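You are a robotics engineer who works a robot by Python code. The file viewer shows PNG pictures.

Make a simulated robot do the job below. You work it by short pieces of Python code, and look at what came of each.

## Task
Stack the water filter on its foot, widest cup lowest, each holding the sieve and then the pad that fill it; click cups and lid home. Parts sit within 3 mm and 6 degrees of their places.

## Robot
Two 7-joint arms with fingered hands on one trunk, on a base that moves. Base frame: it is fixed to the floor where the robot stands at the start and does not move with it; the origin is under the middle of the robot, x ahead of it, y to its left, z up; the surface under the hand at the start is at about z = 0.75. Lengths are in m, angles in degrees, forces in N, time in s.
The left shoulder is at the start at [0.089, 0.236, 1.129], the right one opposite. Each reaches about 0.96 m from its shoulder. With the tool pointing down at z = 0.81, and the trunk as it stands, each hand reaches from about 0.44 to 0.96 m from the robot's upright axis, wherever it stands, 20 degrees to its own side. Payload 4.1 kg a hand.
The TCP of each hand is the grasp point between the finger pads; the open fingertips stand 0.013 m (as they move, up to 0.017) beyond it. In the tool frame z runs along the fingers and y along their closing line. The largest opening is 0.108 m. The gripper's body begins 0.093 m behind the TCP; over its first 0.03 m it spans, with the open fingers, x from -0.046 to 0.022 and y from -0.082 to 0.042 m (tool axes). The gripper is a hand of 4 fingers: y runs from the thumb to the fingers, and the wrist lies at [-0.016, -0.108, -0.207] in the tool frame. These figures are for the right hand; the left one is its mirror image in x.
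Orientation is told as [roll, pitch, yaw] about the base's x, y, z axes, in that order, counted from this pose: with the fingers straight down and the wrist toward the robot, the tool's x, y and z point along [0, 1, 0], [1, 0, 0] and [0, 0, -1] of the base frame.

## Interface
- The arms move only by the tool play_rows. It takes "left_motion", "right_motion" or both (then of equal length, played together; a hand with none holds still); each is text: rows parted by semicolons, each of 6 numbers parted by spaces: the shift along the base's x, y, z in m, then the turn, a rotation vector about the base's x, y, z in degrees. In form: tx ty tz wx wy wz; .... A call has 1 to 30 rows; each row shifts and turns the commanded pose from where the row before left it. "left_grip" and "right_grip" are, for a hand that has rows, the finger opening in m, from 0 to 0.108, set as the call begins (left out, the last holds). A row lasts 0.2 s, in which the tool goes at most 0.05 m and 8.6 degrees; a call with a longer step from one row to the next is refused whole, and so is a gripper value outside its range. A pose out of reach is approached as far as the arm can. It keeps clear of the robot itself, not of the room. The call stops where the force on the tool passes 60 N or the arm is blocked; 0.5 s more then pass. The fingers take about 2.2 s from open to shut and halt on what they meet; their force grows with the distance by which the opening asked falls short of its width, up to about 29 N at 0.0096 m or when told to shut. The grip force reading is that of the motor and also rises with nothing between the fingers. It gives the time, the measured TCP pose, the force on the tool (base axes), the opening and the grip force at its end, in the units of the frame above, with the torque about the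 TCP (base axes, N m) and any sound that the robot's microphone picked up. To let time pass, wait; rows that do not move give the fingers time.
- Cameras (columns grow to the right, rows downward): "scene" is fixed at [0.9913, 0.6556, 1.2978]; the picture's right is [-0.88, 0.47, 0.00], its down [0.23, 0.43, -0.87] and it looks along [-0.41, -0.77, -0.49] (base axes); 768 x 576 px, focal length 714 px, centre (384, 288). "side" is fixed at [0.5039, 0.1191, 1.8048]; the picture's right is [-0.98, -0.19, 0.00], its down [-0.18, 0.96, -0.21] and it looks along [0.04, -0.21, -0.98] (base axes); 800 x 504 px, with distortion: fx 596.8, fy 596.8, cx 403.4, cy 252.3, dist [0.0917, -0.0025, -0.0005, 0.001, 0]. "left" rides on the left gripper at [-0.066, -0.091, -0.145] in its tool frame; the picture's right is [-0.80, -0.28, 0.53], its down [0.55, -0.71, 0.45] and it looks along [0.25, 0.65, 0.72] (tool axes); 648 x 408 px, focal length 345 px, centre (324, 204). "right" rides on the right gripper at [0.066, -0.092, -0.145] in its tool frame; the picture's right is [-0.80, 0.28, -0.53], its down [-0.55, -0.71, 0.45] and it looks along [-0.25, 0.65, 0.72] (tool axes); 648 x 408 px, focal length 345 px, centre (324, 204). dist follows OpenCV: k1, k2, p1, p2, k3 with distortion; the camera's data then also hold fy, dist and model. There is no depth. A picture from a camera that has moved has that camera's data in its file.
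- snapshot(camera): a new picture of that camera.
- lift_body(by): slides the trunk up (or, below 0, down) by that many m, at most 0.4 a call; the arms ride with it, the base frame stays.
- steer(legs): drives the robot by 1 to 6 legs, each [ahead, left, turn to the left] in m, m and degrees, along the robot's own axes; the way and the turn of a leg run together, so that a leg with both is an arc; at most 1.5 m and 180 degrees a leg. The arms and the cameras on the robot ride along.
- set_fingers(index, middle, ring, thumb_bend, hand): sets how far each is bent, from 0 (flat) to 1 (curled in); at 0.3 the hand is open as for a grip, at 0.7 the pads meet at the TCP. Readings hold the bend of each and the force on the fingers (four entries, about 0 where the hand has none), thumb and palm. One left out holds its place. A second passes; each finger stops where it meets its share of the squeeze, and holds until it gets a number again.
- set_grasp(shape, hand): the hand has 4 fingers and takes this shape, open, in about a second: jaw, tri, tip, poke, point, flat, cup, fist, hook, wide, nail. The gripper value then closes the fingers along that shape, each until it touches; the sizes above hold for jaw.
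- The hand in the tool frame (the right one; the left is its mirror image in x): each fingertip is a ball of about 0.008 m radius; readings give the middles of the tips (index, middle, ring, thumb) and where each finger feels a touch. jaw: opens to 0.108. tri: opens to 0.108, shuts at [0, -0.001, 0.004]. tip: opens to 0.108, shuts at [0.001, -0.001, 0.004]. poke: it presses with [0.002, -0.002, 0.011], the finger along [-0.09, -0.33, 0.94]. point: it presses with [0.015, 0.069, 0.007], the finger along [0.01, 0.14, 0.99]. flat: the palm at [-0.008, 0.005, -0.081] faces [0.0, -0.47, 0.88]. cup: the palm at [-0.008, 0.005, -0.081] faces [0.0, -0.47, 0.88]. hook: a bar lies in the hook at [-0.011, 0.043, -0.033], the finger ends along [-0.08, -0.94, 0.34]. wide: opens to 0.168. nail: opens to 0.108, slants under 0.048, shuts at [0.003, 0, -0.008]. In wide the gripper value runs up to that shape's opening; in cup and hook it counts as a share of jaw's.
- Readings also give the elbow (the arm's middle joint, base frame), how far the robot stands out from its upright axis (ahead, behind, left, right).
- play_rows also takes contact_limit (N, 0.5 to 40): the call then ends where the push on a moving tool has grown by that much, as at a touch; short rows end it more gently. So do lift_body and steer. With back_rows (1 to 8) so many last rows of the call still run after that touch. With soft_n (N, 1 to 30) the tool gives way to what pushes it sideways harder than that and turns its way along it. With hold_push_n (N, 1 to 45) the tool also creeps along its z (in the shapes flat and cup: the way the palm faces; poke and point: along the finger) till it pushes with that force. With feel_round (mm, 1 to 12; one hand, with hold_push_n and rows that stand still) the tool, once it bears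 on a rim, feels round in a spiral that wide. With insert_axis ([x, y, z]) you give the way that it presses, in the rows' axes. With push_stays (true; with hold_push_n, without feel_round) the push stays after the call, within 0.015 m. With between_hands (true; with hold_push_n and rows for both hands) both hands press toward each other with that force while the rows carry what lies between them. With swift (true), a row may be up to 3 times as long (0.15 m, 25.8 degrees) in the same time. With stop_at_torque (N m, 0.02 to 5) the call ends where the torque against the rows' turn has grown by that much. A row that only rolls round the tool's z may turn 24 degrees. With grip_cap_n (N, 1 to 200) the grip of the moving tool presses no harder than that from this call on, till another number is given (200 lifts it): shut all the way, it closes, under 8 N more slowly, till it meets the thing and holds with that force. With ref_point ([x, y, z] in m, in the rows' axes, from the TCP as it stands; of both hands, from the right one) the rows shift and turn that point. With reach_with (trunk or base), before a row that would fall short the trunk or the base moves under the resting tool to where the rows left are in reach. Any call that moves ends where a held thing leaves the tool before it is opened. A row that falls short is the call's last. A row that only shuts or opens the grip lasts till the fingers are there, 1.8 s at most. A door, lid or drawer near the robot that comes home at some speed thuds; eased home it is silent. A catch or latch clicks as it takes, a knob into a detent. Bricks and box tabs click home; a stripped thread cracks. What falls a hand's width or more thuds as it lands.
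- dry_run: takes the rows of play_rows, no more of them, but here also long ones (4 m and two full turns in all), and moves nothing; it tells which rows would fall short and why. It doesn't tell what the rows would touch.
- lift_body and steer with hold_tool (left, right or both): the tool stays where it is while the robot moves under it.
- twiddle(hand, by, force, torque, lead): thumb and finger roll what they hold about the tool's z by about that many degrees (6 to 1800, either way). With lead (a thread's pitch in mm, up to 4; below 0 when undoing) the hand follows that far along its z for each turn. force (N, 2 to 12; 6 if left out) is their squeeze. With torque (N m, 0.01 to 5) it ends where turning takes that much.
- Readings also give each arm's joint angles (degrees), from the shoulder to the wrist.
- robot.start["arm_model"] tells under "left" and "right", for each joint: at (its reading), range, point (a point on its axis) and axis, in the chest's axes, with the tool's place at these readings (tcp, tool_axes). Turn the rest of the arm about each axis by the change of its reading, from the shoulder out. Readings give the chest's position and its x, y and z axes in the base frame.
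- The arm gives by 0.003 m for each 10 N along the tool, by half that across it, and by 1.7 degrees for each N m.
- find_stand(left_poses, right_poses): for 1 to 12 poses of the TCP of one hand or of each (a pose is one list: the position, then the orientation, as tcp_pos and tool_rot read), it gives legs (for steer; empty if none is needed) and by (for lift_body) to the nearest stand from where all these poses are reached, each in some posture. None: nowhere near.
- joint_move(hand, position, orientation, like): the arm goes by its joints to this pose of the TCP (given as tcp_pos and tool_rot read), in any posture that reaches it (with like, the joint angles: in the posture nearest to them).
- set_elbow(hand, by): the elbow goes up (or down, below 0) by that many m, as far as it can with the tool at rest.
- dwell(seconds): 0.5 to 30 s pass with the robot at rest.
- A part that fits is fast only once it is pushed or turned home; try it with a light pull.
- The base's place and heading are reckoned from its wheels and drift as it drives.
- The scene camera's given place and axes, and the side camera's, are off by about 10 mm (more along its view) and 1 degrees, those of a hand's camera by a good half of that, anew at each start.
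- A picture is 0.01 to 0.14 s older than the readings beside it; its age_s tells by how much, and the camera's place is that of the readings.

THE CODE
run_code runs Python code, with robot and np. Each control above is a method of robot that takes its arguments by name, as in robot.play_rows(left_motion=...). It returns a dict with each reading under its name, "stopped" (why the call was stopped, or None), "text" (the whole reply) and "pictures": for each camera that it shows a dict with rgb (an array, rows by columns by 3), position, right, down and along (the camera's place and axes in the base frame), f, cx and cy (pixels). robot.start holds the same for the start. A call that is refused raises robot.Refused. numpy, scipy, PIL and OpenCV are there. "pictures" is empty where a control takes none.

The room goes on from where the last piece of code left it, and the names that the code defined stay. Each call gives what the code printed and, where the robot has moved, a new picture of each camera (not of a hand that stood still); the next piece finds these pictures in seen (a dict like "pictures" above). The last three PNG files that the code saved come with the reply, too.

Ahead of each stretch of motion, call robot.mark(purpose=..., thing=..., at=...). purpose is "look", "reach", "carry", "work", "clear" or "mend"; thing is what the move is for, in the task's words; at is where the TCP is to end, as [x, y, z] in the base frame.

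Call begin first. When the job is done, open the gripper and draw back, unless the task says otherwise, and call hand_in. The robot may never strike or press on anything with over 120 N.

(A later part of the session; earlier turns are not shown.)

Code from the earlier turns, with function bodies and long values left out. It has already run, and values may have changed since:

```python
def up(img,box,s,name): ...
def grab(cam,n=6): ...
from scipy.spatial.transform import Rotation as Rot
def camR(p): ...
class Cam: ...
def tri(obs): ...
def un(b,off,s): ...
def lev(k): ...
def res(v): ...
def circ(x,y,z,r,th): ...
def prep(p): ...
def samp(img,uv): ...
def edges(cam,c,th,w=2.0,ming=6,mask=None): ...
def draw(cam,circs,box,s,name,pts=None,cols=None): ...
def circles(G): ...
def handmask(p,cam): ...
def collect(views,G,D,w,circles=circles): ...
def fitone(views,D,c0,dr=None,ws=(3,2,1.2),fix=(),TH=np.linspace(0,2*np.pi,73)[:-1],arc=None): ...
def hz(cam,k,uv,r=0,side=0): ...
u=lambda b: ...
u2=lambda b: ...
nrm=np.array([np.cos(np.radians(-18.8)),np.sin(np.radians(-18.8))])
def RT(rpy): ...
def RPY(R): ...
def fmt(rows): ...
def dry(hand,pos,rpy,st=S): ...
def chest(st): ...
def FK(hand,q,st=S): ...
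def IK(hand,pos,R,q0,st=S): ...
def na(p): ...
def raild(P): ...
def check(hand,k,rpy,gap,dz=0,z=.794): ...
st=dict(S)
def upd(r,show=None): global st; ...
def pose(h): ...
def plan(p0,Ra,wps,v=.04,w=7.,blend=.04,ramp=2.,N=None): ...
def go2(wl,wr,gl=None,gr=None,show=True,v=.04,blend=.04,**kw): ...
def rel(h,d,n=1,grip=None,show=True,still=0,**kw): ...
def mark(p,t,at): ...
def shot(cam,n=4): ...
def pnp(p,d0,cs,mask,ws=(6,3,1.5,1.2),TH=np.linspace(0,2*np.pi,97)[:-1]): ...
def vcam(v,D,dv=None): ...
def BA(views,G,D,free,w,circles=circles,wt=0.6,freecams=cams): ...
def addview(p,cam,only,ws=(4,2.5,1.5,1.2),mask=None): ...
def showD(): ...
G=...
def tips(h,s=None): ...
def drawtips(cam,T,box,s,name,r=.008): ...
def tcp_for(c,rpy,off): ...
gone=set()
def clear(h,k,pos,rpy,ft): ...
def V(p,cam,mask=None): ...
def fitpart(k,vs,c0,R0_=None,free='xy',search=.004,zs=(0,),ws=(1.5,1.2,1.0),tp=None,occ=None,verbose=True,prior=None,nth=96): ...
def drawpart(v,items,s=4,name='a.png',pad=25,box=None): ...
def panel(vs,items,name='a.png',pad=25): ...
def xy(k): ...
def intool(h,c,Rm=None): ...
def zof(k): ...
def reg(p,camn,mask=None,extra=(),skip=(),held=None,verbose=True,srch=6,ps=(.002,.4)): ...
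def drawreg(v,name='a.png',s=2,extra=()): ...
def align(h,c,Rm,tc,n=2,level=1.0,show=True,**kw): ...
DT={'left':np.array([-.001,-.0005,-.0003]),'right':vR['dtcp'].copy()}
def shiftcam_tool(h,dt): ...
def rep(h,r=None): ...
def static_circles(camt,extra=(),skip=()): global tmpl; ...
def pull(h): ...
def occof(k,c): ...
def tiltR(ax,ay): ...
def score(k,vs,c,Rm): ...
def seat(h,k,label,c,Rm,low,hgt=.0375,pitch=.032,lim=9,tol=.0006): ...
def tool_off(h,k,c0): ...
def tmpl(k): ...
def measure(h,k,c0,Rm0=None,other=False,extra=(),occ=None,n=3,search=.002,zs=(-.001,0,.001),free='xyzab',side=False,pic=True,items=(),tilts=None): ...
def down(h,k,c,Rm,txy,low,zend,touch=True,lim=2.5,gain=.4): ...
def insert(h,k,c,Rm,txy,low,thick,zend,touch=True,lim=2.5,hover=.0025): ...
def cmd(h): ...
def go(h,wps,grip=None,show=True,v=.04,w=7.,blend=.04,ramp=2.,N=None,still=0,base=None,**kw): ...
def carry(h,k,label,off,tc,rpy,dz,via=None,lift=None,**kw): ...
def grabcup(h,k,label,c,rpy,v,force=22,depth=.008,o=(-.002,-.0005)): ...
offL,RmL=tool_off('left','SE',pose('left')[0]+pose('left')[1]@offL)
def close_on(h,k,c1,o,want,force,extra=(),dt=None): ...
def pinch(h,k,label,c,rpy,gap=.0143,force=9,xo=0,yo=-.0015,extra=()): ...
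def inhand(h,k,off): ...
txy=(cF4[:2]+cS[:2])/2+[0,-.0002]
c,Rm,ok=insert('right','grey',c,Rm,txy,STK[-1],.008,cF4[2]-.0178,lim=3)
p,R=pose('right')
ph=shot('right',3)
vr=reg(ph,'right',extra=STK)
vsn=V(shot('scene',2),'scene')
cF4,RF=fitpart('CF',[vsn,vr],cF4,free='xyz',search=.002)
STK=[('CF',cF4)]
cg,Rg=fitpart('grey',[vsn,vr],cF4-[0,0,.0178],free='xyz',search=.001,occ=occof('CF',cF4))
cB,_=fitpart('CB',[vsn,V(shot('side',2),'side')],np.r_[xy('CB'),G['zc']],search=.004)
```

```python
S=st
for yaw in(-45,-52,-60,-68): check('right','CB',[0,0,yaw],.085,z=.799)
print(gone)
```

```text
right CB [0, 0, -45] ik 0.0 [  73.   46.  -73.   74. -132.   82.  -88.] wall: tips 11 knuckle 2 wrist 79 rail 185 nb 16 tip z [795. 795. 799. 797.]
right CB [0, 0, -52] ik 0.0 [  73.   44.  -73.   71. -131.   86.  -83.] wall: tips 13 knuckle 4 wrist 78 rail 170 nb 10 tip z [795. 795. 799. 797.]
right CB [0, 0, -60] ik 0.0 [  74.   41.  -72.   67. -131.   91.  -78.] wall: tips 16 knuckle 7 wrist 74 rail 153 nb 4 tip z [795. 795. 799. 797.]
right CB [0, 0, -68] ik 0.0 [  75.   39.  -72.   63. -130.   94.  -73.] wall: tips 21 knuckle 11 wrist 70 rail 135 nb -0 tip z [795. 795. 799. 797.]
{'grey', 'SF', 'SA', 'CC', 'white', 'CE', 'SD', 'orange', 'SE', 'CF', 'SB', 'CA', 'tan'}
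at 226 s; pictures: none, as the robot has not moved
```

```python
rpy=[0,0,-68]
g=tcp_for(cB,rpy,[-.002,-.0005,-.008])
mark('reach','fifth cup',g)
upd(robot.set_grasp(shape='tri',hand='right'),'right')
go('right',[([.645,-.155,.962],[0,0,-30]),(g+np.r_[-nrm*.012,.07],[0,0,-63]),(g+[0,0,.032],rpy,.02)],grip=.082,blend=.04)
v=reg(shot('right',3),'right',extra=STK,skip=['CB']); c1,_=fitpart('CB',[v],cB,search=.004)
p,R=pose('right'); print(R.T@(c1-p-v['dtcp'])*1e3, st['right_fingertips'])
clear('right','CB',g,rpy,st['right_fingertips'])
```

```text
t=226.4 right pos=[0.5581, -0.0654, 0.9667] rot=[-0.2, 0.1, -5.0] F=[-0.8, 1.1, 0.4] M=[0.01, 0.02, 0.0] gap=0.1022 gf=0.0 ff=[0.0, 0.0, 0.1, 0.0, 0.0, 0.0] stop=None 
t=229.5 right pos=[0.7459, -0.2471, 0.8306] rot=[-0.2, -0.1, -68.1] F=[0.2, 0.6, -0.3] M=[0.01, -0.01, 0.0] gap=0.0794 gf=0.1 ff=[0.0, 0.0, 0.0, 0.0, 0.0, 0.0] stop=None 
reg: too few
fit CB ['right'] c=[ 743.8 -245.6  807.1] tilt=[0. 0.] res=0.23 n=[151] sd=[0.1 0.1]
Traceback (most recent call last):
  File "code80", line 7, in <module>
    p,R=pose('right'); print(R.T@(c1-p-v['dtcp'])*1e3, st['right_fingertips'])
                                       ~^^^^^^^^
KeyError: 'dtcp'
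at 230 s; pictures: scene, right, side
```

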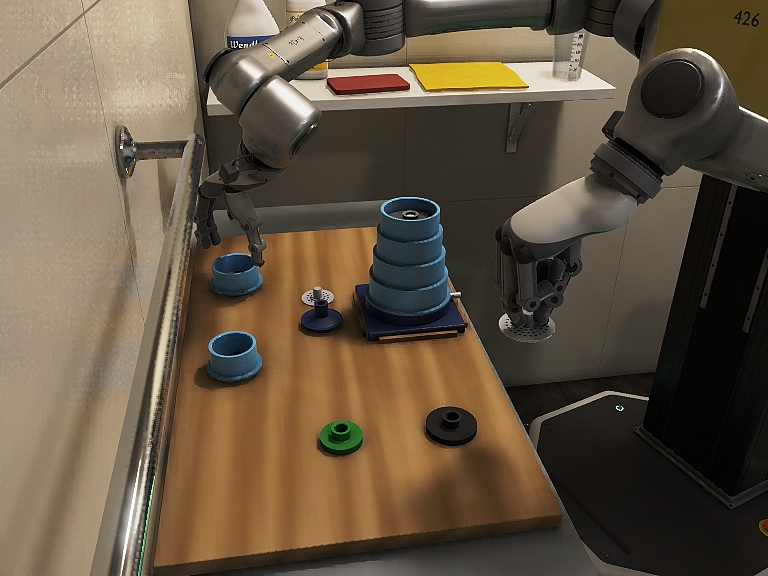

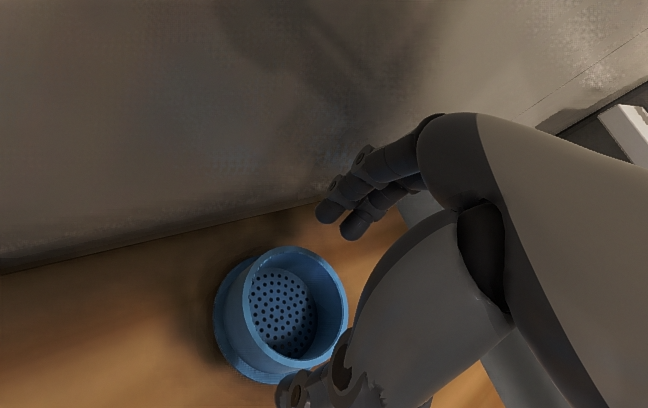

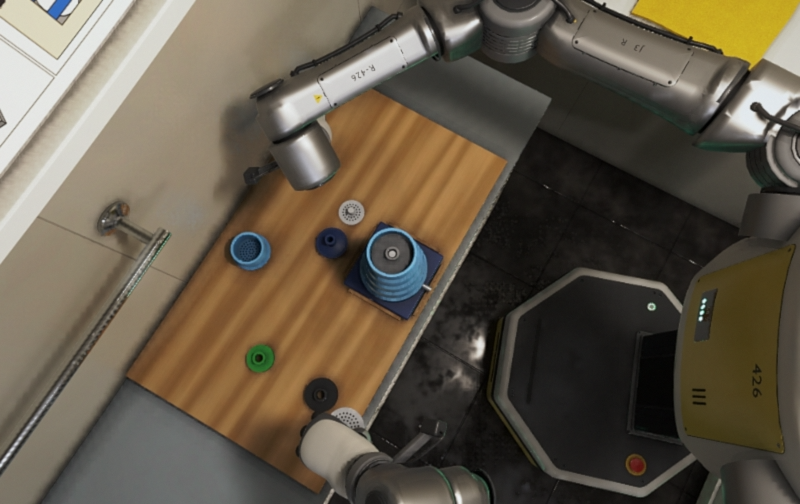

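```python
vsn,vsd=V(shot('scene',2),'scene'),V(shot('side',2),'side')
cF4,RF=fitpart('CF',[vsn,vsd],cF4,free='xyz',search=.0015); STK=[('CF',cF4)]
cg,Rg=fitpart('grey',[vsn,vsd],cF4-[0,0,.0178],free='xyzab',search=.001,occ=occof('CF',cF4)); print((cg-cF4)*1e3)
v['dtcp']=np.r_[(cB-c1)[:2],0]
p,R=pose('right'); print(R.T@(cB-p-v['dtcp'])*1e3, st['right_fingertips'])
clear('right','CB',g,rpy,st['right_fingertips'])
offR=grabcup('right','CB','fifth cup',cB,rpy,v)
```

```text
fit CF ['scene', 'side'] c=[556.4 -66.5 926.2] tilt=[0. 0.] res=0.13 n=[252, 240] sd=[0.1 0.1 0.1]
fit grey ['scene', 'side'] c=[555.5 -67.  908.9] tilt=[-0.2 -0.6] res=0.21 n=[210, 228] sd=[0.1 0.1 0.1 6.1 7.8]
[ -0.8690068   -0.49336343 -17.28948508]
[-1.31736635 -2.2002892  23.54762388] [[0.009, 0.048, 0.0046], [-0.0101, 0.0478, 0.0046], [-0.0269, -0.0076, -0.06], [-0.0047, -0.0481, 0.0024]]
own [  8.8   8.  -15.2   6.7] nb [203.4 213.7 182.7 139.5] wall [20.3 34.9 83.8 93.5] z [794.5 794.5 859.1 796.7]
t=231.3 right pos=[0.7456, -0.2448, 0.799] rot=[-0.2, -0.1, -68.1] F=[-0.3, 0.1, -0.6] M=[0.0, -0.04, -0.03] gap=0.0794 gf=0.1 ff=[0.1, 0.0, 0.0, 0.1, 0.1, 0.0] stop=None 
t=232.7 right pos=[0.7451, -0.245, 0.7992] rot=[-0.2, -0.1, -68.1] F=[0.1, -0.8, 1.4] M=[0.01, 0.04, -0.03] gap=0.0562 gf=21.6 ff=[11.3, 9.8, 0.1, 0.0, 20.7, 0.1] stop=None {'right_mean force': [0.01, -0.08, 0.1]}
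   [[0.0097, 0.0365, 0.0038], [-0.0096, 0.0371, 0.0042], [-0.0276, -0.0068, -0.0649], [-0.004, -0.0365, 0.0037]] [[0.0076, 0.0324, 0.0038], [-0.0084, 0.0326, 0.0035], None, [-0.0032, -0.0307, 0.0034]]
fit CB ['right'] c=[ 742.5 -245.9  807.1] tilt=[0. 0.] res=0.27 n=[109] sd=[0.1 0.1]
  held, in tool [-2.8 -0.1 -7.8]
at 233 s; pictures: scene, right, side
```

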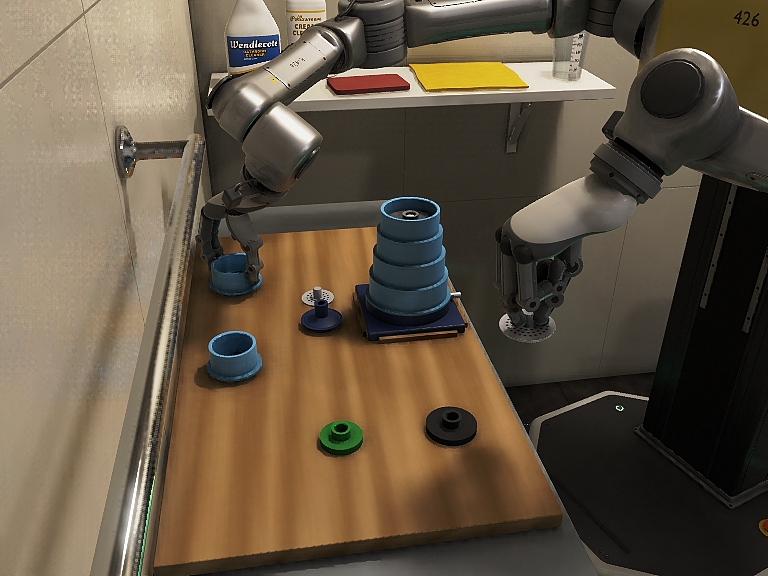

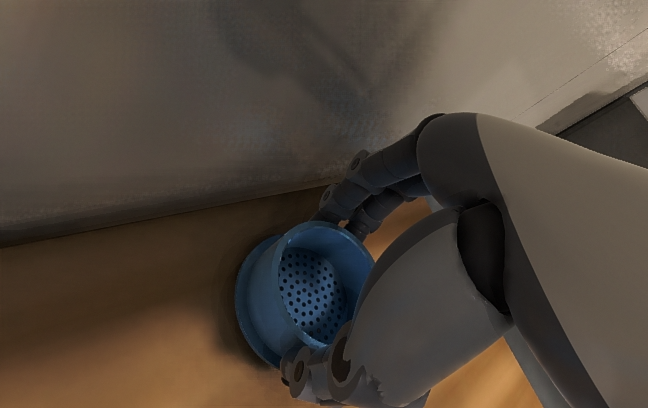

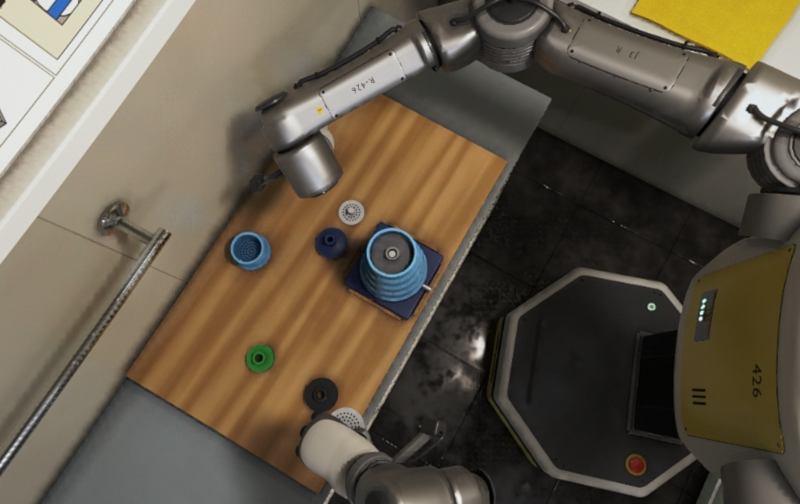

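```python
rpy=[0,0,-10]; tc=cF4+[0,0,.0465]
carry('right','CB','fifth cup',offR,tc,rpy,.014,lift=np.r_[-nrm*.012,.04],via=[([.665,-.175,.99],[0,0,-38])])
c,Rm,vs=measure('right','CB',tc,search=.004,items=[('CF',cF4,None)])
print((c-cF4)*1e3)
```

```text
t=236.7 right pos=[0.5563, -0.065, 0.9653] rot=[0.4, 0.1, -10.1] F=[-0.1, -0.1, -0.2] M=[0.03, 0.02, 0.03] gap=0.0538 gf=21.7 ff=[12.4, 10.4, 0.0, 0.0, 21.9, 0.1] stop=None 
reg right [-0.3  0.5 -0.3] [-0.14 -0.08 -0.09] res 0.13 333 / 340 tcp shift [-0.2  0.2  0. ]
fit CB ['scene', 'right'] c=[555.8 -66.4 973.4] tilt=[ 0.7 -0.8] res=0.24 n=[197, 118] sd=[0.1 0.1 0.1 2.8 3. ]
[-0.61952664  0.10004793 47.20614189]
at 237 s; pictures: scene, right, side, a.png
```

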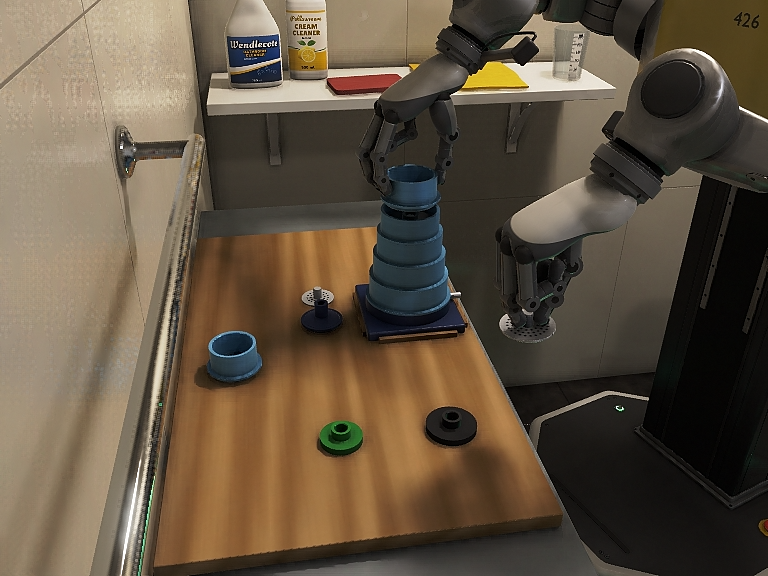

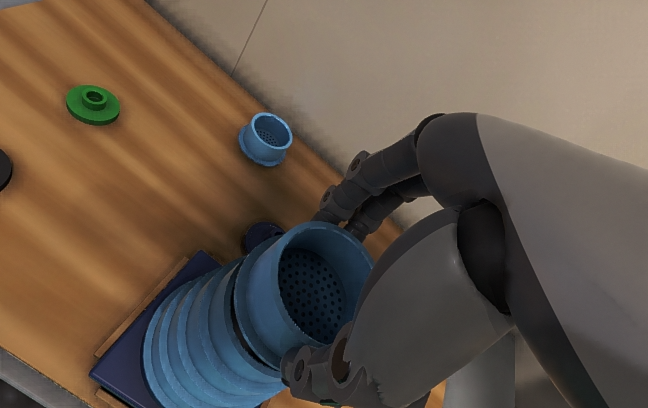

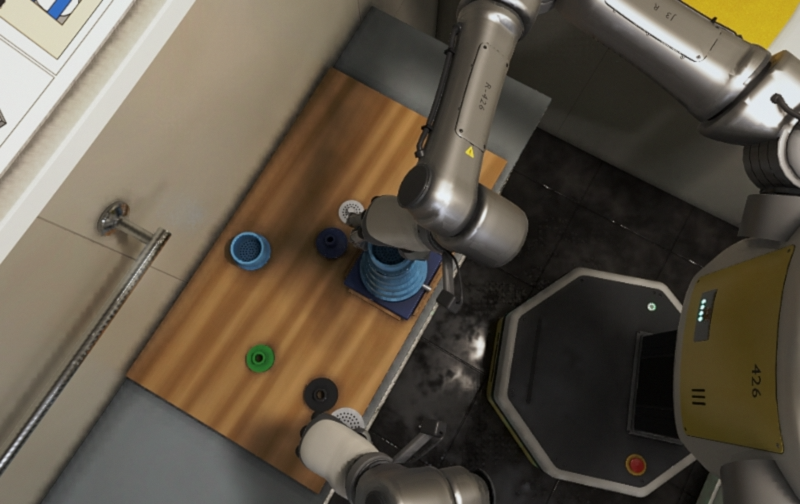

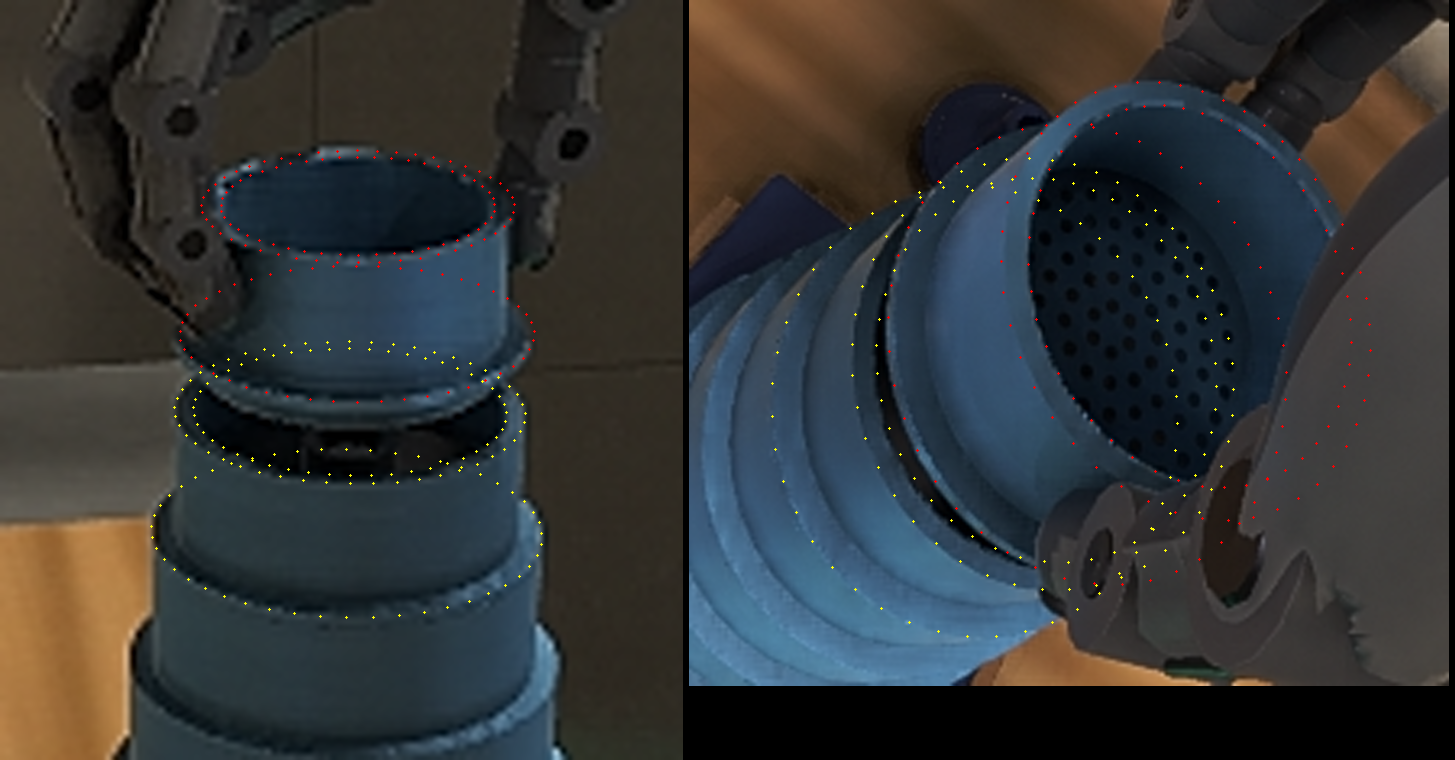

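```python
c,Rm,heard=seat('right','CB','fifth cup',c,Rm,STK[-1])
if heard and 'snap' in str(heard):
    held=pull('right')
    c,Rm,vs=measure('right','CB',c,search=.0015,items=[('CF',cF4,None)]); print((c-cF4)*1e3)
```

```text
t=237.8 right pos=[0.5571, -0.0658, 0.9576] rot=[0.4, 0.1, -10.1] F=[-0.6, -0.9, -0.7] M=[0.02, 0.01, -0.01] gap=0.0538 gf=21.8 ff=[12.4, 10.5, 0.1, 0.1, 22.0, 0.1] stop=None 
reg right [0.5 0.5 0.4] [-0.12 -0.05 -0.01] res 0.14 326 / 344 tcp shift [ 0.3 -0.8 -0.1]
fit CB ['scene', 'right'] c=[557.4 -66.6 966.1] tilt=[ 0.6 -1. ] res=0.24 n=[228, 111] sd=[0.1 0.1 0.1 2.7 2.7]
  err [ 1.  -0.1 39.8]
t=240.4 right pos=[0.556, -0.0653, 0.9494] rot=[0.4, 0.1, -10.1] F=[-1.4, 0.5, 2.1] M=[-0.02, 0.0, 0.01] gap=0.0541 gf=22.1 ff=[12.2, 10.2, 0.1, 0.0, 22.8, 0.0] stop=stopped in row 10 (right hand): the force on the tool changed by as much as {'heard': 'snap'}
reg right [ 0.3  0.8 -1.7] [-0.01  0.03  0.01] res 0.13 326 / 340 tcp shift [-1.6  0.   1. ]
fit CB ['scene', 'right'] c=[556.5 -67.  957.7] tilt=[-0.1 -0.1] res=0.21 n=[227, 111] sd=[0.1 0.1 0.1 2.4 2.6]
  seated [ 0.1 -0.5 31.5] heard snap
t=241.6 right pos=[0.5561, -0.0654, 0.9496] rot=[0.4, 0.1, -10.0] F=[-1.5, 1.4, -1.5] M=[-0.01, 0.04, -0.02] gap=0.0536 gf=22.3 ff=[12.2, 9.8, 0.1, 0.0, 22.6, 0.1] stop=stopped in row 4 (right hand): the force on the tool changed by as much as  
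  pull: rose 0.2 mm; stopped: True
reg right [ 0.3  0.9 -1.6] [-0.03  0.03 -0.01] res 0.22 332 / 342 tcp shift [-1.5  0.   0.8]
fit CB ['scene', 'right'] c=[556.7 -67.2 957.6] tilt=[-0.1 -0.2] res=0.23 n=[222, 113] sd=[0.1 0.1 0.1 2.4 2.7]
[ 0.29202    -0.71082764 31.37523302]
at 242 s; pictures: scene, right, side, a.png
```

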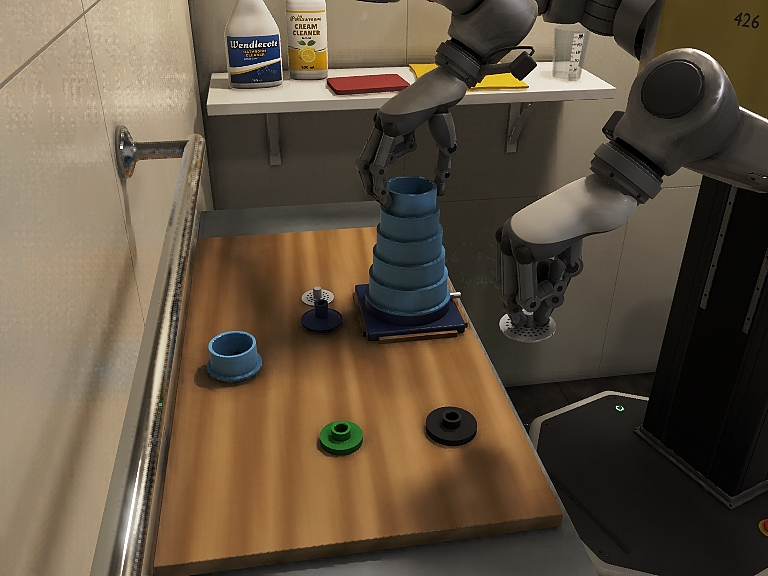

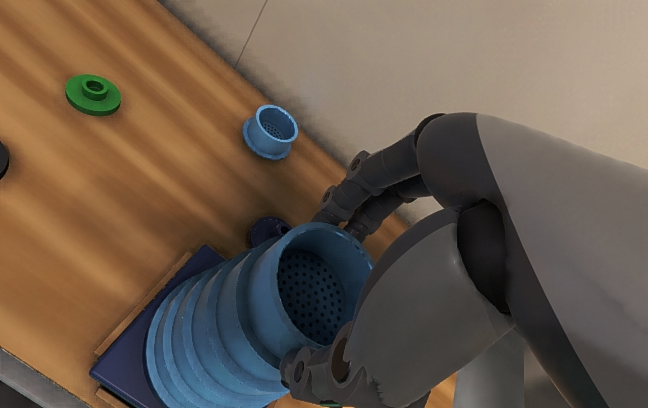

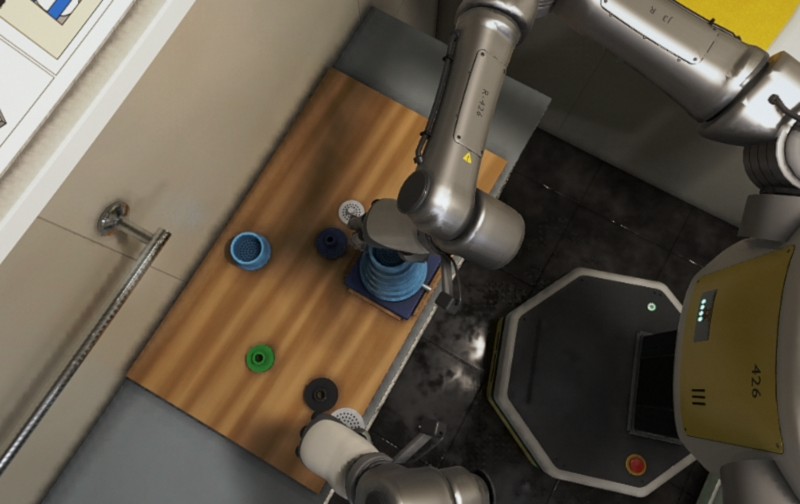

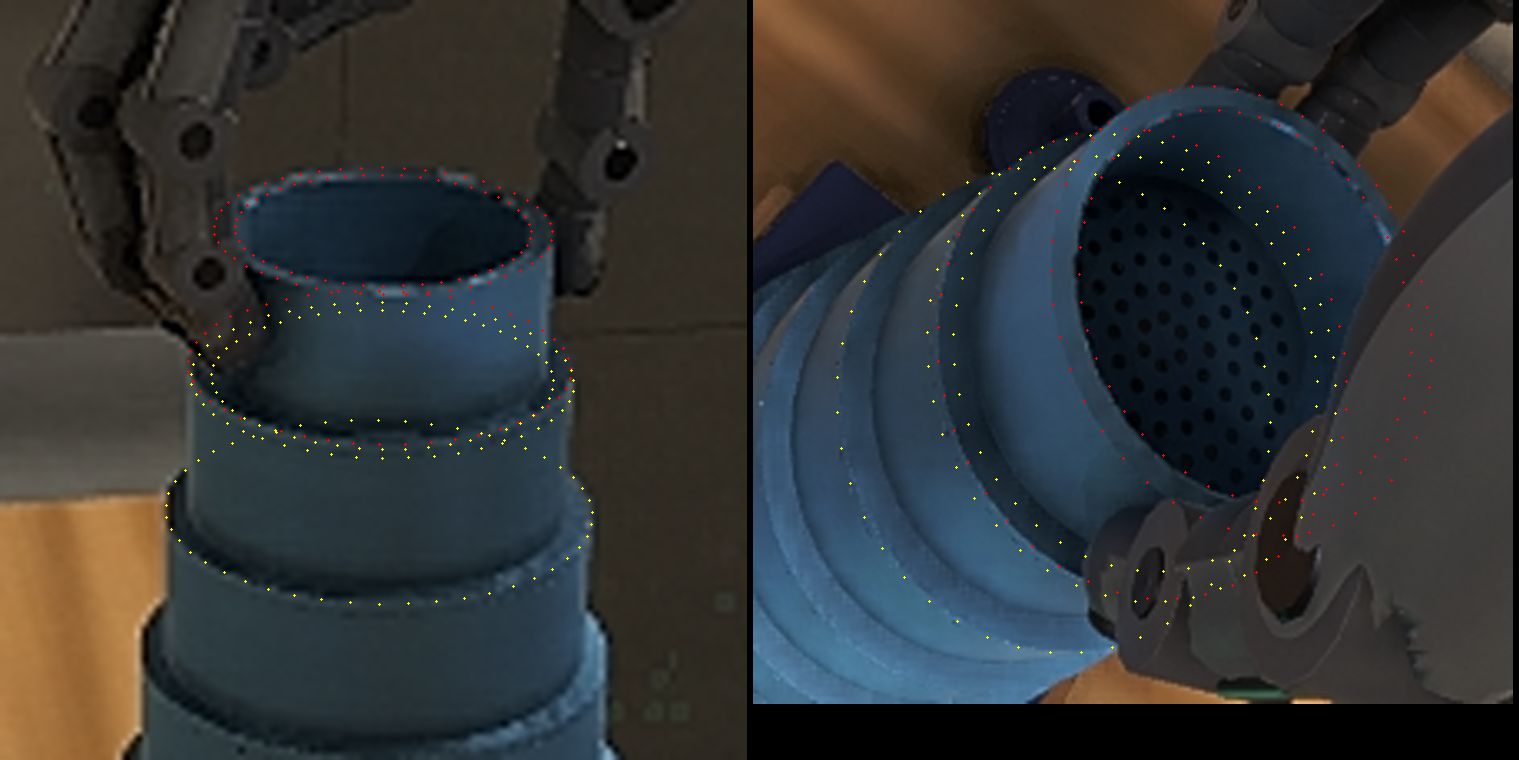

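```python
cB5=c.copy(); STK=[('CB',cB5)]
vsn,vsd=V(shot('scene',2),'scene'),V(shot('side',2),'side')
cSC,_=fitpart('SC',[vsn,vsd],np.r_[xy('SC'),G['zs']],search=.003)
print(robot.start['arm_model']['right'])
def stk_r(z):  # outer radius of the stack at height z
    return np.where(z>stk_top,-1,np.interp(z,[.77,.795,.83,.99],[.075,.06,.053,.028]))
stk_top=.958
def hand_pts(h):
    sx=1 if h=='right' else -1
    P=[([.066*sx,-.092,-.145],.025),([.07*sx,-.10,-.16],.025),([.03*sx,-.10,-.17],.02),([-.016*sx,-.108,-.207],.05),([-.012*sx,-.06,-.14],.04),([-.012*sx,-.02,-.11],.036),([-.012*sx,.02,-.08],.036),([0,.03,-.03],.016),([0,-.04,-.04],.016),([0,-.055,-.08],.02)]
    return np.array([p for p,_ in P]),np.array([r for _,r in P])
def stack_clear(h,pos,R,ax=None):
    ax=STK[-1][1] if ax is None else ax
    L,r=hand_pts(h); W=pos+L@R.T; zs=np.linspace(.775,stk_top,60); out=[]
    for w,ri in zip(W,r):
        d=np.hypot(np.maximum(np.linalg.norm(w[:2]-ax[:2])-stk_r(zs),0),w[2]-zs).min()-ri; out.append(d)
    return np.array(out)
for yaw in (20,25,30,35,40):
  for lean in (0,8):
    R=RT([0,0,yaw]); R=Rot.from_rotvec(R[:,1]*np.radians(lean)).as_matrix()@R
    pos=cSC+[0,0,.015]
    q,e=IK('right',pos,R,st['right_joint angles'])
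    print(yaw,lean,'ik %.1f'%e,np.round(q),np.round(stack_clear('right',pos,R)*1e3),np.round(R[:,2],2))
```

```text
fit SC ['scene', 'side'] c=[ 652.7 -157.1  772.7] tilt=[0. 0.] res=0.22 n=[216, 206] sd=[0.1 0.1]
{'at': [62.0, 71.14, -34.0, 126.36, -111.29, 94.03, -117.73], 'range': [[-66.0, 170.0], [-23.0, 147.0], [-147.0, 147.0], [2.0, 144.0], [-164.0, 164.0], [-115.0, 115.0], [-172.0, 172.0]], 'point': [[0.0656, -0.1655, 0.0006], [0.0847, -0.2357, 0.0117], [0.1444, -0.3338, 0.0091], [0.3085, -0.5479, 0.0156], [0.3708, -0.4675, 0.0582], [0.398, -0.239, 0.099], [0.4314, -0.239, 0.0553]], 'axis': [[-0.0012, -0.9553, 0.2957], [-0.4662, -0.261, -0.8453], [0.5197, -0.8541, -0.0229], [-0.3329, -0.2271, 0.9152], [0.3255, 0.8832, 0.3375], [-0.7037, 0.4647, -0.5375], [0.6071, 0.0003, -0.7946]], 'slides': [False, False, False, False, False, False, False], 'tcp': [0.5076, -0.2227, -0.1073], 'tool_axes': [[-0.0008, 1.0, -0.0002], [1.0, 0.0008, 0.0067], [0.0067, -0.0002, -1.0]]}
20 0 ik 0.0 [  69.   57.  -77.   95. -121.   48. -135.] [-2.  2. 42. 65. 50. 56. 67. 71. 48. 49.] [ 0.  0. -1.]
20 8 ik 0.0 [  64.   58.  -71.   92. -113.   43. -143.] [18. 22. 65. 90. 69. 70. 76. 74. 54. 60.] [-0.05  0.13 -0.99]
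25 0 ik 0.0 [  68.   57.  -76.   94. -117.   45. -144.] [ 8. 13. 51. 73. 56. 58. 66. 69. 52. 54.] [ 0.  0. -1.]
25 8 ik 0.0 [  61.   57.  -68.   90. -108.   43. -154.] [27. 32. 73. 97. 74. 72. 76. 72. 57. 65.] [-0.06  0.13 -0.99]
30 0 ik 0.0 [  66.   57.  -74.   92. -113.   44. -153.] [18. 23. 60. 80. 61. 59. 65. 67. 55. 59.] [ 0.  0. -1.]
30 8 ik 0.0 [  57.   56.  -63.   88. -103.   45. -165.] [ 35.  41.  81. 105.  79.  74.  75.  70.  60.  70.] [-0.07  0.12 -0.99]
35 0 ik 0.0 [  63.   57.  -70.   91. -108.   43. -164.] [28. 33. 69. 88. 65. 61. 64. 65. 58. 64.] [ 0.  0. -1.]
35 8 ik 2.9 [  69.   59.  -83.   87.  -90.   33. -171.] [ 44.  50.  89. 112.  84.  76.  74.  68.  64.  74.] [-0.08  0.11 -0.99]
40 0 ik 0.3 [  74.   58.  -88.   89.  -95.   32. -171.] [37. 43. 77. 95. 70. 63. 63. 63. 62. 68.] [ 0.  0. -1.]
40 8 ik 14.2 [  73.   59.  -88.   88.  -90.   30. -171.] [ 53.  59.  96. 118.  88.  78.  73.  66.  67.  79.] [-0.09  0.11 -0.99]
at 242 s; pictures: none, as the robot has not moved
```

```python
p,R=pose('right')
mark('clear','fifth cup',p+[0,0,.036])
rel('right',[0,0,0],n=1,grip=.080)
print(st['right_fingertips'],st['right_finger forces']); assert max(st['right_finger forces'])<1
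go('right',[(cmd('right')+[0,0,.038],None,.02)])
rpy=[0,0,32]
g=tcp_for(cSC,rpy,[0,-.0015,.015])
mark('reach','smallest sieve',g)
upd(robot.set_grasp(shape='tip',hand='right'),'right')
wps=[([.635,-.155,.985],[0,0,18]),(g+[0.002,-.003,.10],rpy),(g+[0,0,.047],rpy,.025)]
rows=plan(cmd('right'),pose('right')[1],wps); P=cmd('right').copy(); R=pose('right')[1]
for r in rows:
    P=P+r[:3]; R=Rot.from_rotvec(np.radians(r[3:])).as_matrix()@R; print(np.round(P,3),np.round(stack_clear('right',P,R).min()*1e3))
print(robot.dry_run(right_motion=fmt(np.r_[rows,[[0,0,-.047,0,0,0]]]))['text'][:300])
```

```text
t=243.1 right pos=[0.5564, -0.0658, 0.9499] rot=[0.4, 0.1, -10.1] F=[0.2, -0.2, -0.3] M=[-0.02, -0.01, -0.04] gap=0.0805 gf=0.0 ff=[0.0, 0.0, 0.0, 0.0, 0.0, 0.0] stop=None {'right_mean force': [-0.38, 0.51, -0.3]}
[[0.009, 0.0481, 0.0047], [-0.0083, 0.0476, 0.0045], [-0.0268, -0.0069, -0.0608], [-0.0048, -0.0478, 0.003]] [0.0, 0.0, 0.0, 0.0, 0.0, 0.0]
t=244.2 right pos=[0.5569, -0.0665, 0.9881] rot=[0.4, 0.1, -10.1] F=[-0.6, 0.6, 0.6] M=[0.02, -0.03, -0.01] gap=0.0805 gf=0.1 ff=[0.1, 0.1, 0.0, 0.0, 0.0, 0.1] stop=None 
t=245.1 right pos=[0.5567, -0.0665, 0.9876] rot=[0.4, 0.1, -10.1] F=[-0.2, 0.5, -1.2] M=[0.01, 0.03, -0.01] gap=0.106 gf=0.0 ff=[0.1, 0.0, 0.0, 0.0, 0.0, 0.0] stop=None 
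[ 0.562 -0.071  0.988] 44.0
[ 0.575 -0.087  0.987] 46.0
[ 0.594 -0.108  0.986] 53.0
[ 0.612 -0.129  0.986] 61.0
[ 0.628 -0.145  0.978] 71.0
[ 0.642 -0.156  0.951] 73.0
[ 0.65  -0.158  0.914] 74.0
[ 0.654 -0.158  0.882] 62.0
[ 0.655 -0.158  0.858] 44.0
[ 0.654 -0.157  0.841] 33.0
[ 0.654 -0.156  0.835] 30.0
every row is in reach
right fingertips at the last pose, as now bent (base frame): [[0.706, -0.124, 0.784], [0.656, -0.167, 0.836], [0.662, -0.183, 0.847], [0.606, -0.195, 0.785]]
at 245 s; pictures: scene, right, side
```

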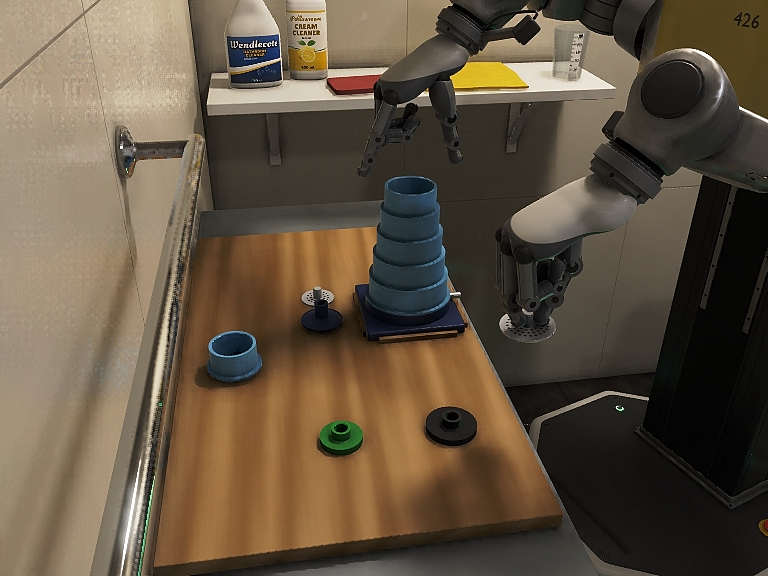

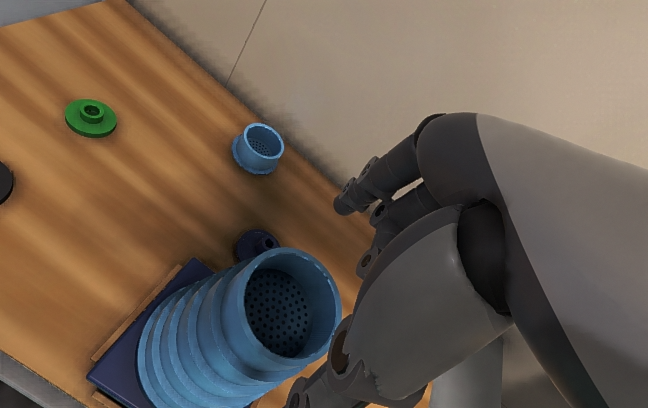

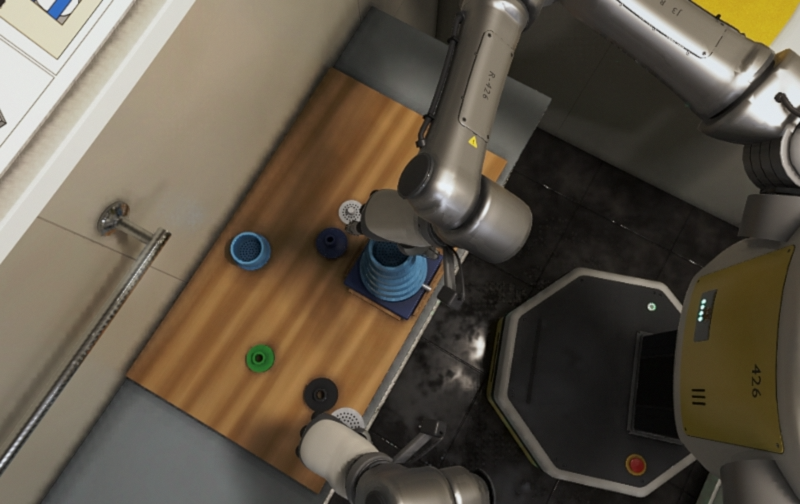

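```python
go('right',wps,grip=.028)
v=reg(shot('right',3),'right',extra=STK,skip=['SC']); c1,_=fitpart('SC',[v],cSC,search=.004)
p,R=pose('right'); print(R.T@(c1-p-v['dtcp'])*1e3, st['right_fingertips'],st['right_joint angles'])
vsn,vsd=V(shot('scene',2),'scene'),V(shot('side',2),'side')
cB5,_=fitpart('CB',[vsn,vsd],cB5,free='xyz',search=.0015); STK=[('CB',cB5)]
```

```text
t=247.9 right pos=[0.6525, -0.156, 0.8327] rot=[0.0, 0.1, 32.2] F=[-0.2, -0.6, -0.7] M=[0.02, -0.02, 0.01] gap=0.0269 gf=0.1 ff=[0.0, 0.1, 0.0, 0.0, 0.0, 0.0] stop=None 
reg right [ 0.2 -1.4  0.1] [ 0.09  0.14 -0.03] res 0.22 271 / 291 tcp shift [0.2 1.  0.4]
fit SC ['right'] c=[ 652.7 -157.1  772.7] tilt=[0. 0.] res=0.22 n=[188] sd=[0.1 0.1]
[-1.80847959 -0.96827662 60.39947521] [[0.0, 0.0203, 0.0044], [-0.009, -0.0043, -0.0506], [-0.0271, -0.0081, -0.06], [-0.0013, -0.0223, 0.0026]] [65.6, 59.2, -66.4, 94.7, -108.5, 49.7, -159.1]
fit CB ['scene', 'side'] c=[556.6 -66.6 957.9] tilt=[0. 0.] res=0.13 n=[248, 243] sd=[0.1 0.1 0.1]
at 248 s; pictures: scene, right, side
```

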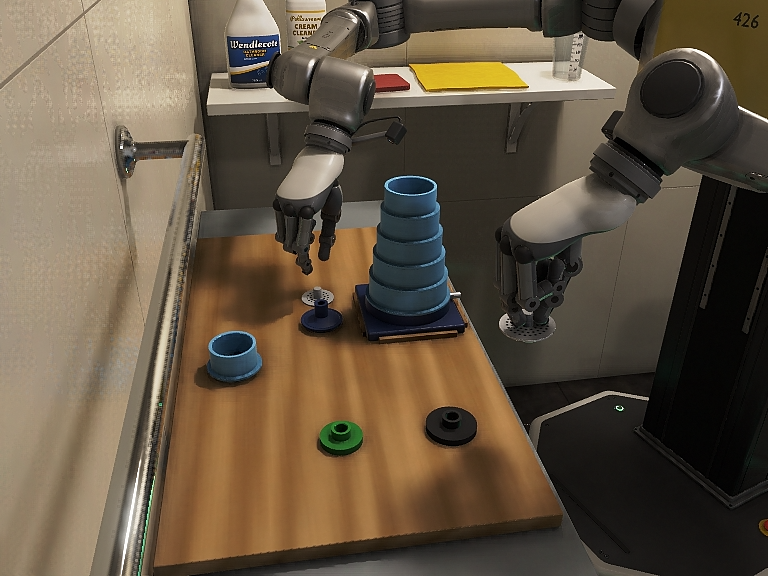

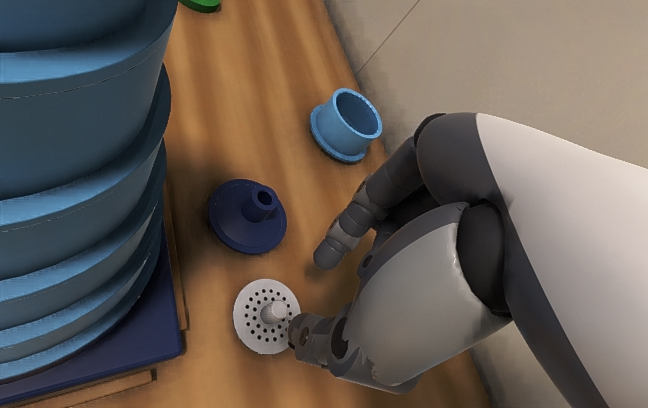

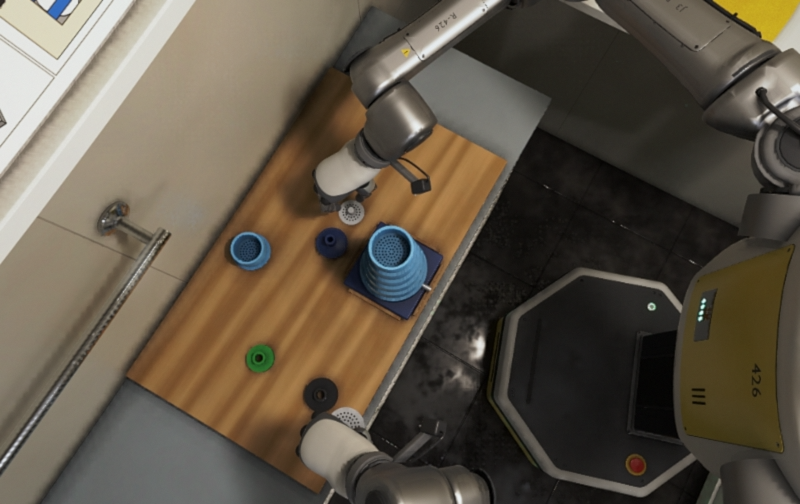

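```python
DT['right']=v['dtcp']
offR=pinch('right','SC','smallest sieve',cSC,rpy,gap=.0153,force=8,xo=0,yo=-.0015,extra=STK)
print(st['right_finger forces'])
```

```text
actual-cmd [-1.7  0.7 -1. ]
t=250.1 right pos=[0.6544, -0.1571, 0.7888] rot=[0.0, 0.1, 32.2] F=[-0.4, 0.4, -0.1] M=[-0.01, 0.01, -0.03] gap=0.0269 gf=0.0 ff=[0.0, 0.0, 0.0, 0.0, 0.1, 0.1] stop=None 
reg right [ 0.3 -1.7 -0.3] [0.26 0.07 0.05] res 0.16 244 / 284 tcp shift [-0.   0.7  0.8]
fit SC ['right'] c=[ 652.6 -157.4  772.7] tilt=[0. 0.] res=0.30 n=[162] sd=[0.1 0.1]
  before closing, in tool [ 0.2 -2.  17. ] actual-cmd [0.  0.1 1.1]
t=252.5 right pos=[0.6546, -0.1566, 0.7892] rot=[0.0, 0.1, 32.2] F=[0.4, 0.0, 0.8] M=[0.02, 0.01, 0.0] gap=0.0094 gf=8.0 ff=[7.0, 0.0, 0.0, 0.0, 7.0, 0.0] stop=None {'right_mean force': [-0.08, 0.13, 0.01]}
   [[0.0012, 0.0103, 0.0033], [-0.0093, -0.0032, -0.0627], [-0.0268, -0.0048, -0.0709], [0.0004, -0.0119, 0.0026]] [[0.0007, 0.0061, 0.0046], None, None, [0.0005, -0.0055, 0.0033]]
reg right [ 0.2 -1.7 -0.1] [ 0.19  0.1  -0.04] res 0.17 243 / 283 tcp shift [0.1 0.9 0.6]
fit SC ['right'] c=[ 653.2 -156.1  772.7] tilt=[0. 0.] res=0.20 n=[144] sd=[0.1 0.1]
  held, in tool [ 0.4 -1.5 17.1]
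[7.0, 0.0, 0.0, 0.0, 7.0, 0.0]
at 253 s; pictures: scene, right, side
```

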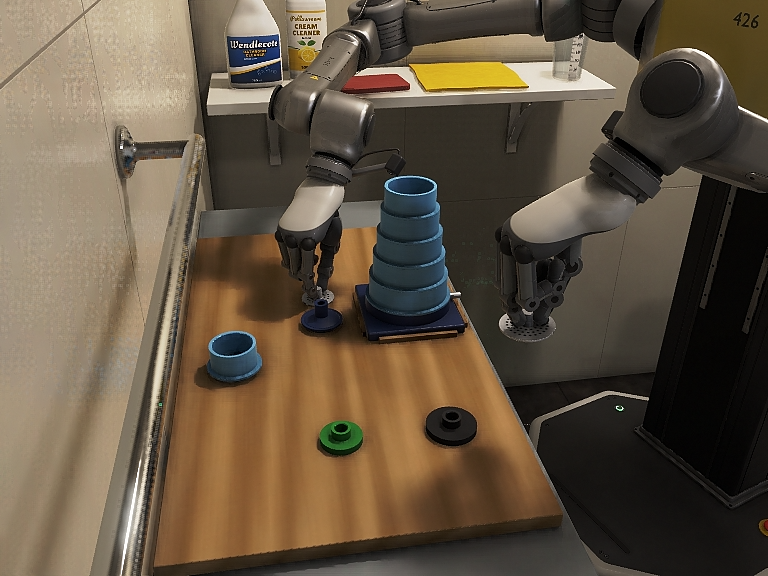

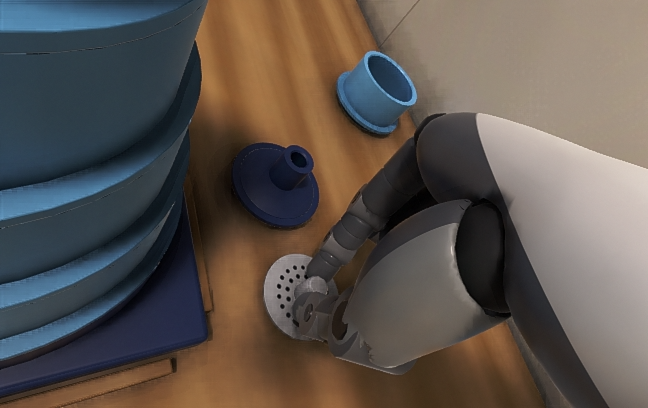

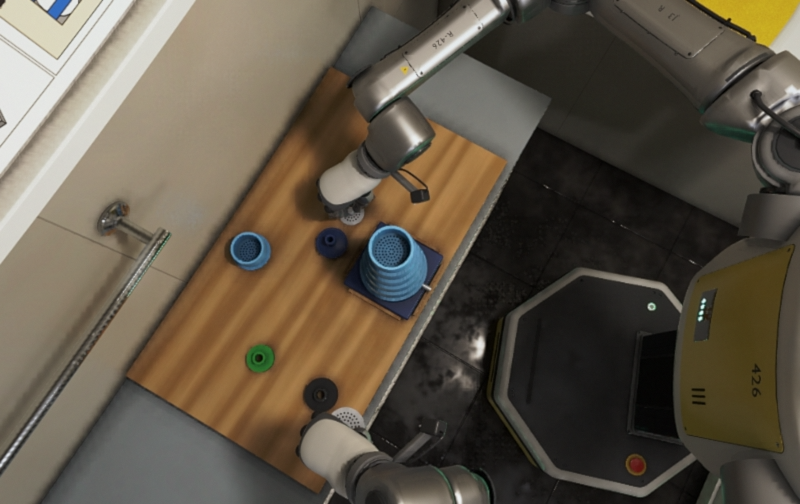

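```python
pL,RL=pose('left')
offL,RmL=tool_off('left','SE',pL+RL@offL); print(offL*1e3, st['left_finger forces'],st['left_fingertips'],st.get('left_touch'))
tc=cB5+[0,0,.012]; rpyL=[0,0,-15]
tgt=tcp_for(tc,rpyL,offL)-np.array([-.0005,-.0008,0])
pR=pose('right')[0]
wr=[(pR+[.004,-.006,.05],None,.025),([.645,-.225,.93],[0,0,22]),([.60,-.30,.98],[0,0,0])]
wl=[([.567,.11,1.0],None),(tgt+[0,.008,.018],rpyL),(tgt,rpyL,.012)]
rows=plan(*pose('right'),wr); P,R=pose('right'); P=P.copy()
for r in rows:
    P=P+r[:3]; R=Rot.from_rotvec(np.radians(r[3:])).as_matrix()@R; print(np.round(P,3),np.round(stack_clear('right',P,R).min()*1e3),end=' | ')
print(tgt, cmd('left')-pL)
```

```text
fit SE ['scene', 'left'] c=[573.7 197.2 906.2] tilt=[ 1.6 -2.1] res=0.27 n=[172, 145] sd=[0.1 0.1 0.1 4.5 6.3]
[-3.552595    0.35977093 14.24668758] [3.1, 0.0, 0.1, 0.1, 3.1, 0.0] [[-0.0015, 0.0109, 0.0049], [0.0093, -0.0028, -0.0593], [0.0269, -0.0065, -0.0667], [-0.0008, -0.012, 0.0023]] [[-0.0032, 0.0053, 0.0038], None, None, [-0.0024, -0.0046, 0.0029]]
[ 0.655 -0.157  0.795] 24.0 | [ 0.657 -0.16   0.814] 28.0 | [ 0.657 -0.166  0.838] 40.0 | [ 0.654 -0.184  0.87 ] 66.0 | [ 0.649 -0.206  0.902] 100.0 | [ 0.64 -0.23  0.93] 132.0 | [ 0.628 -0.253  0.948] 152.0 | [ 0.614 -0.276  0.964] 172.0 | [ 0.604 -0.294  0.976] 188.0 | [ 0.6  -0.3   0.98] 194.0 | [ 0.55762655 -0.06226487  0.98418907] [-0.00024453 -0.00151494 -0.00064918]
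at 253 s; pictures: scene, side
```

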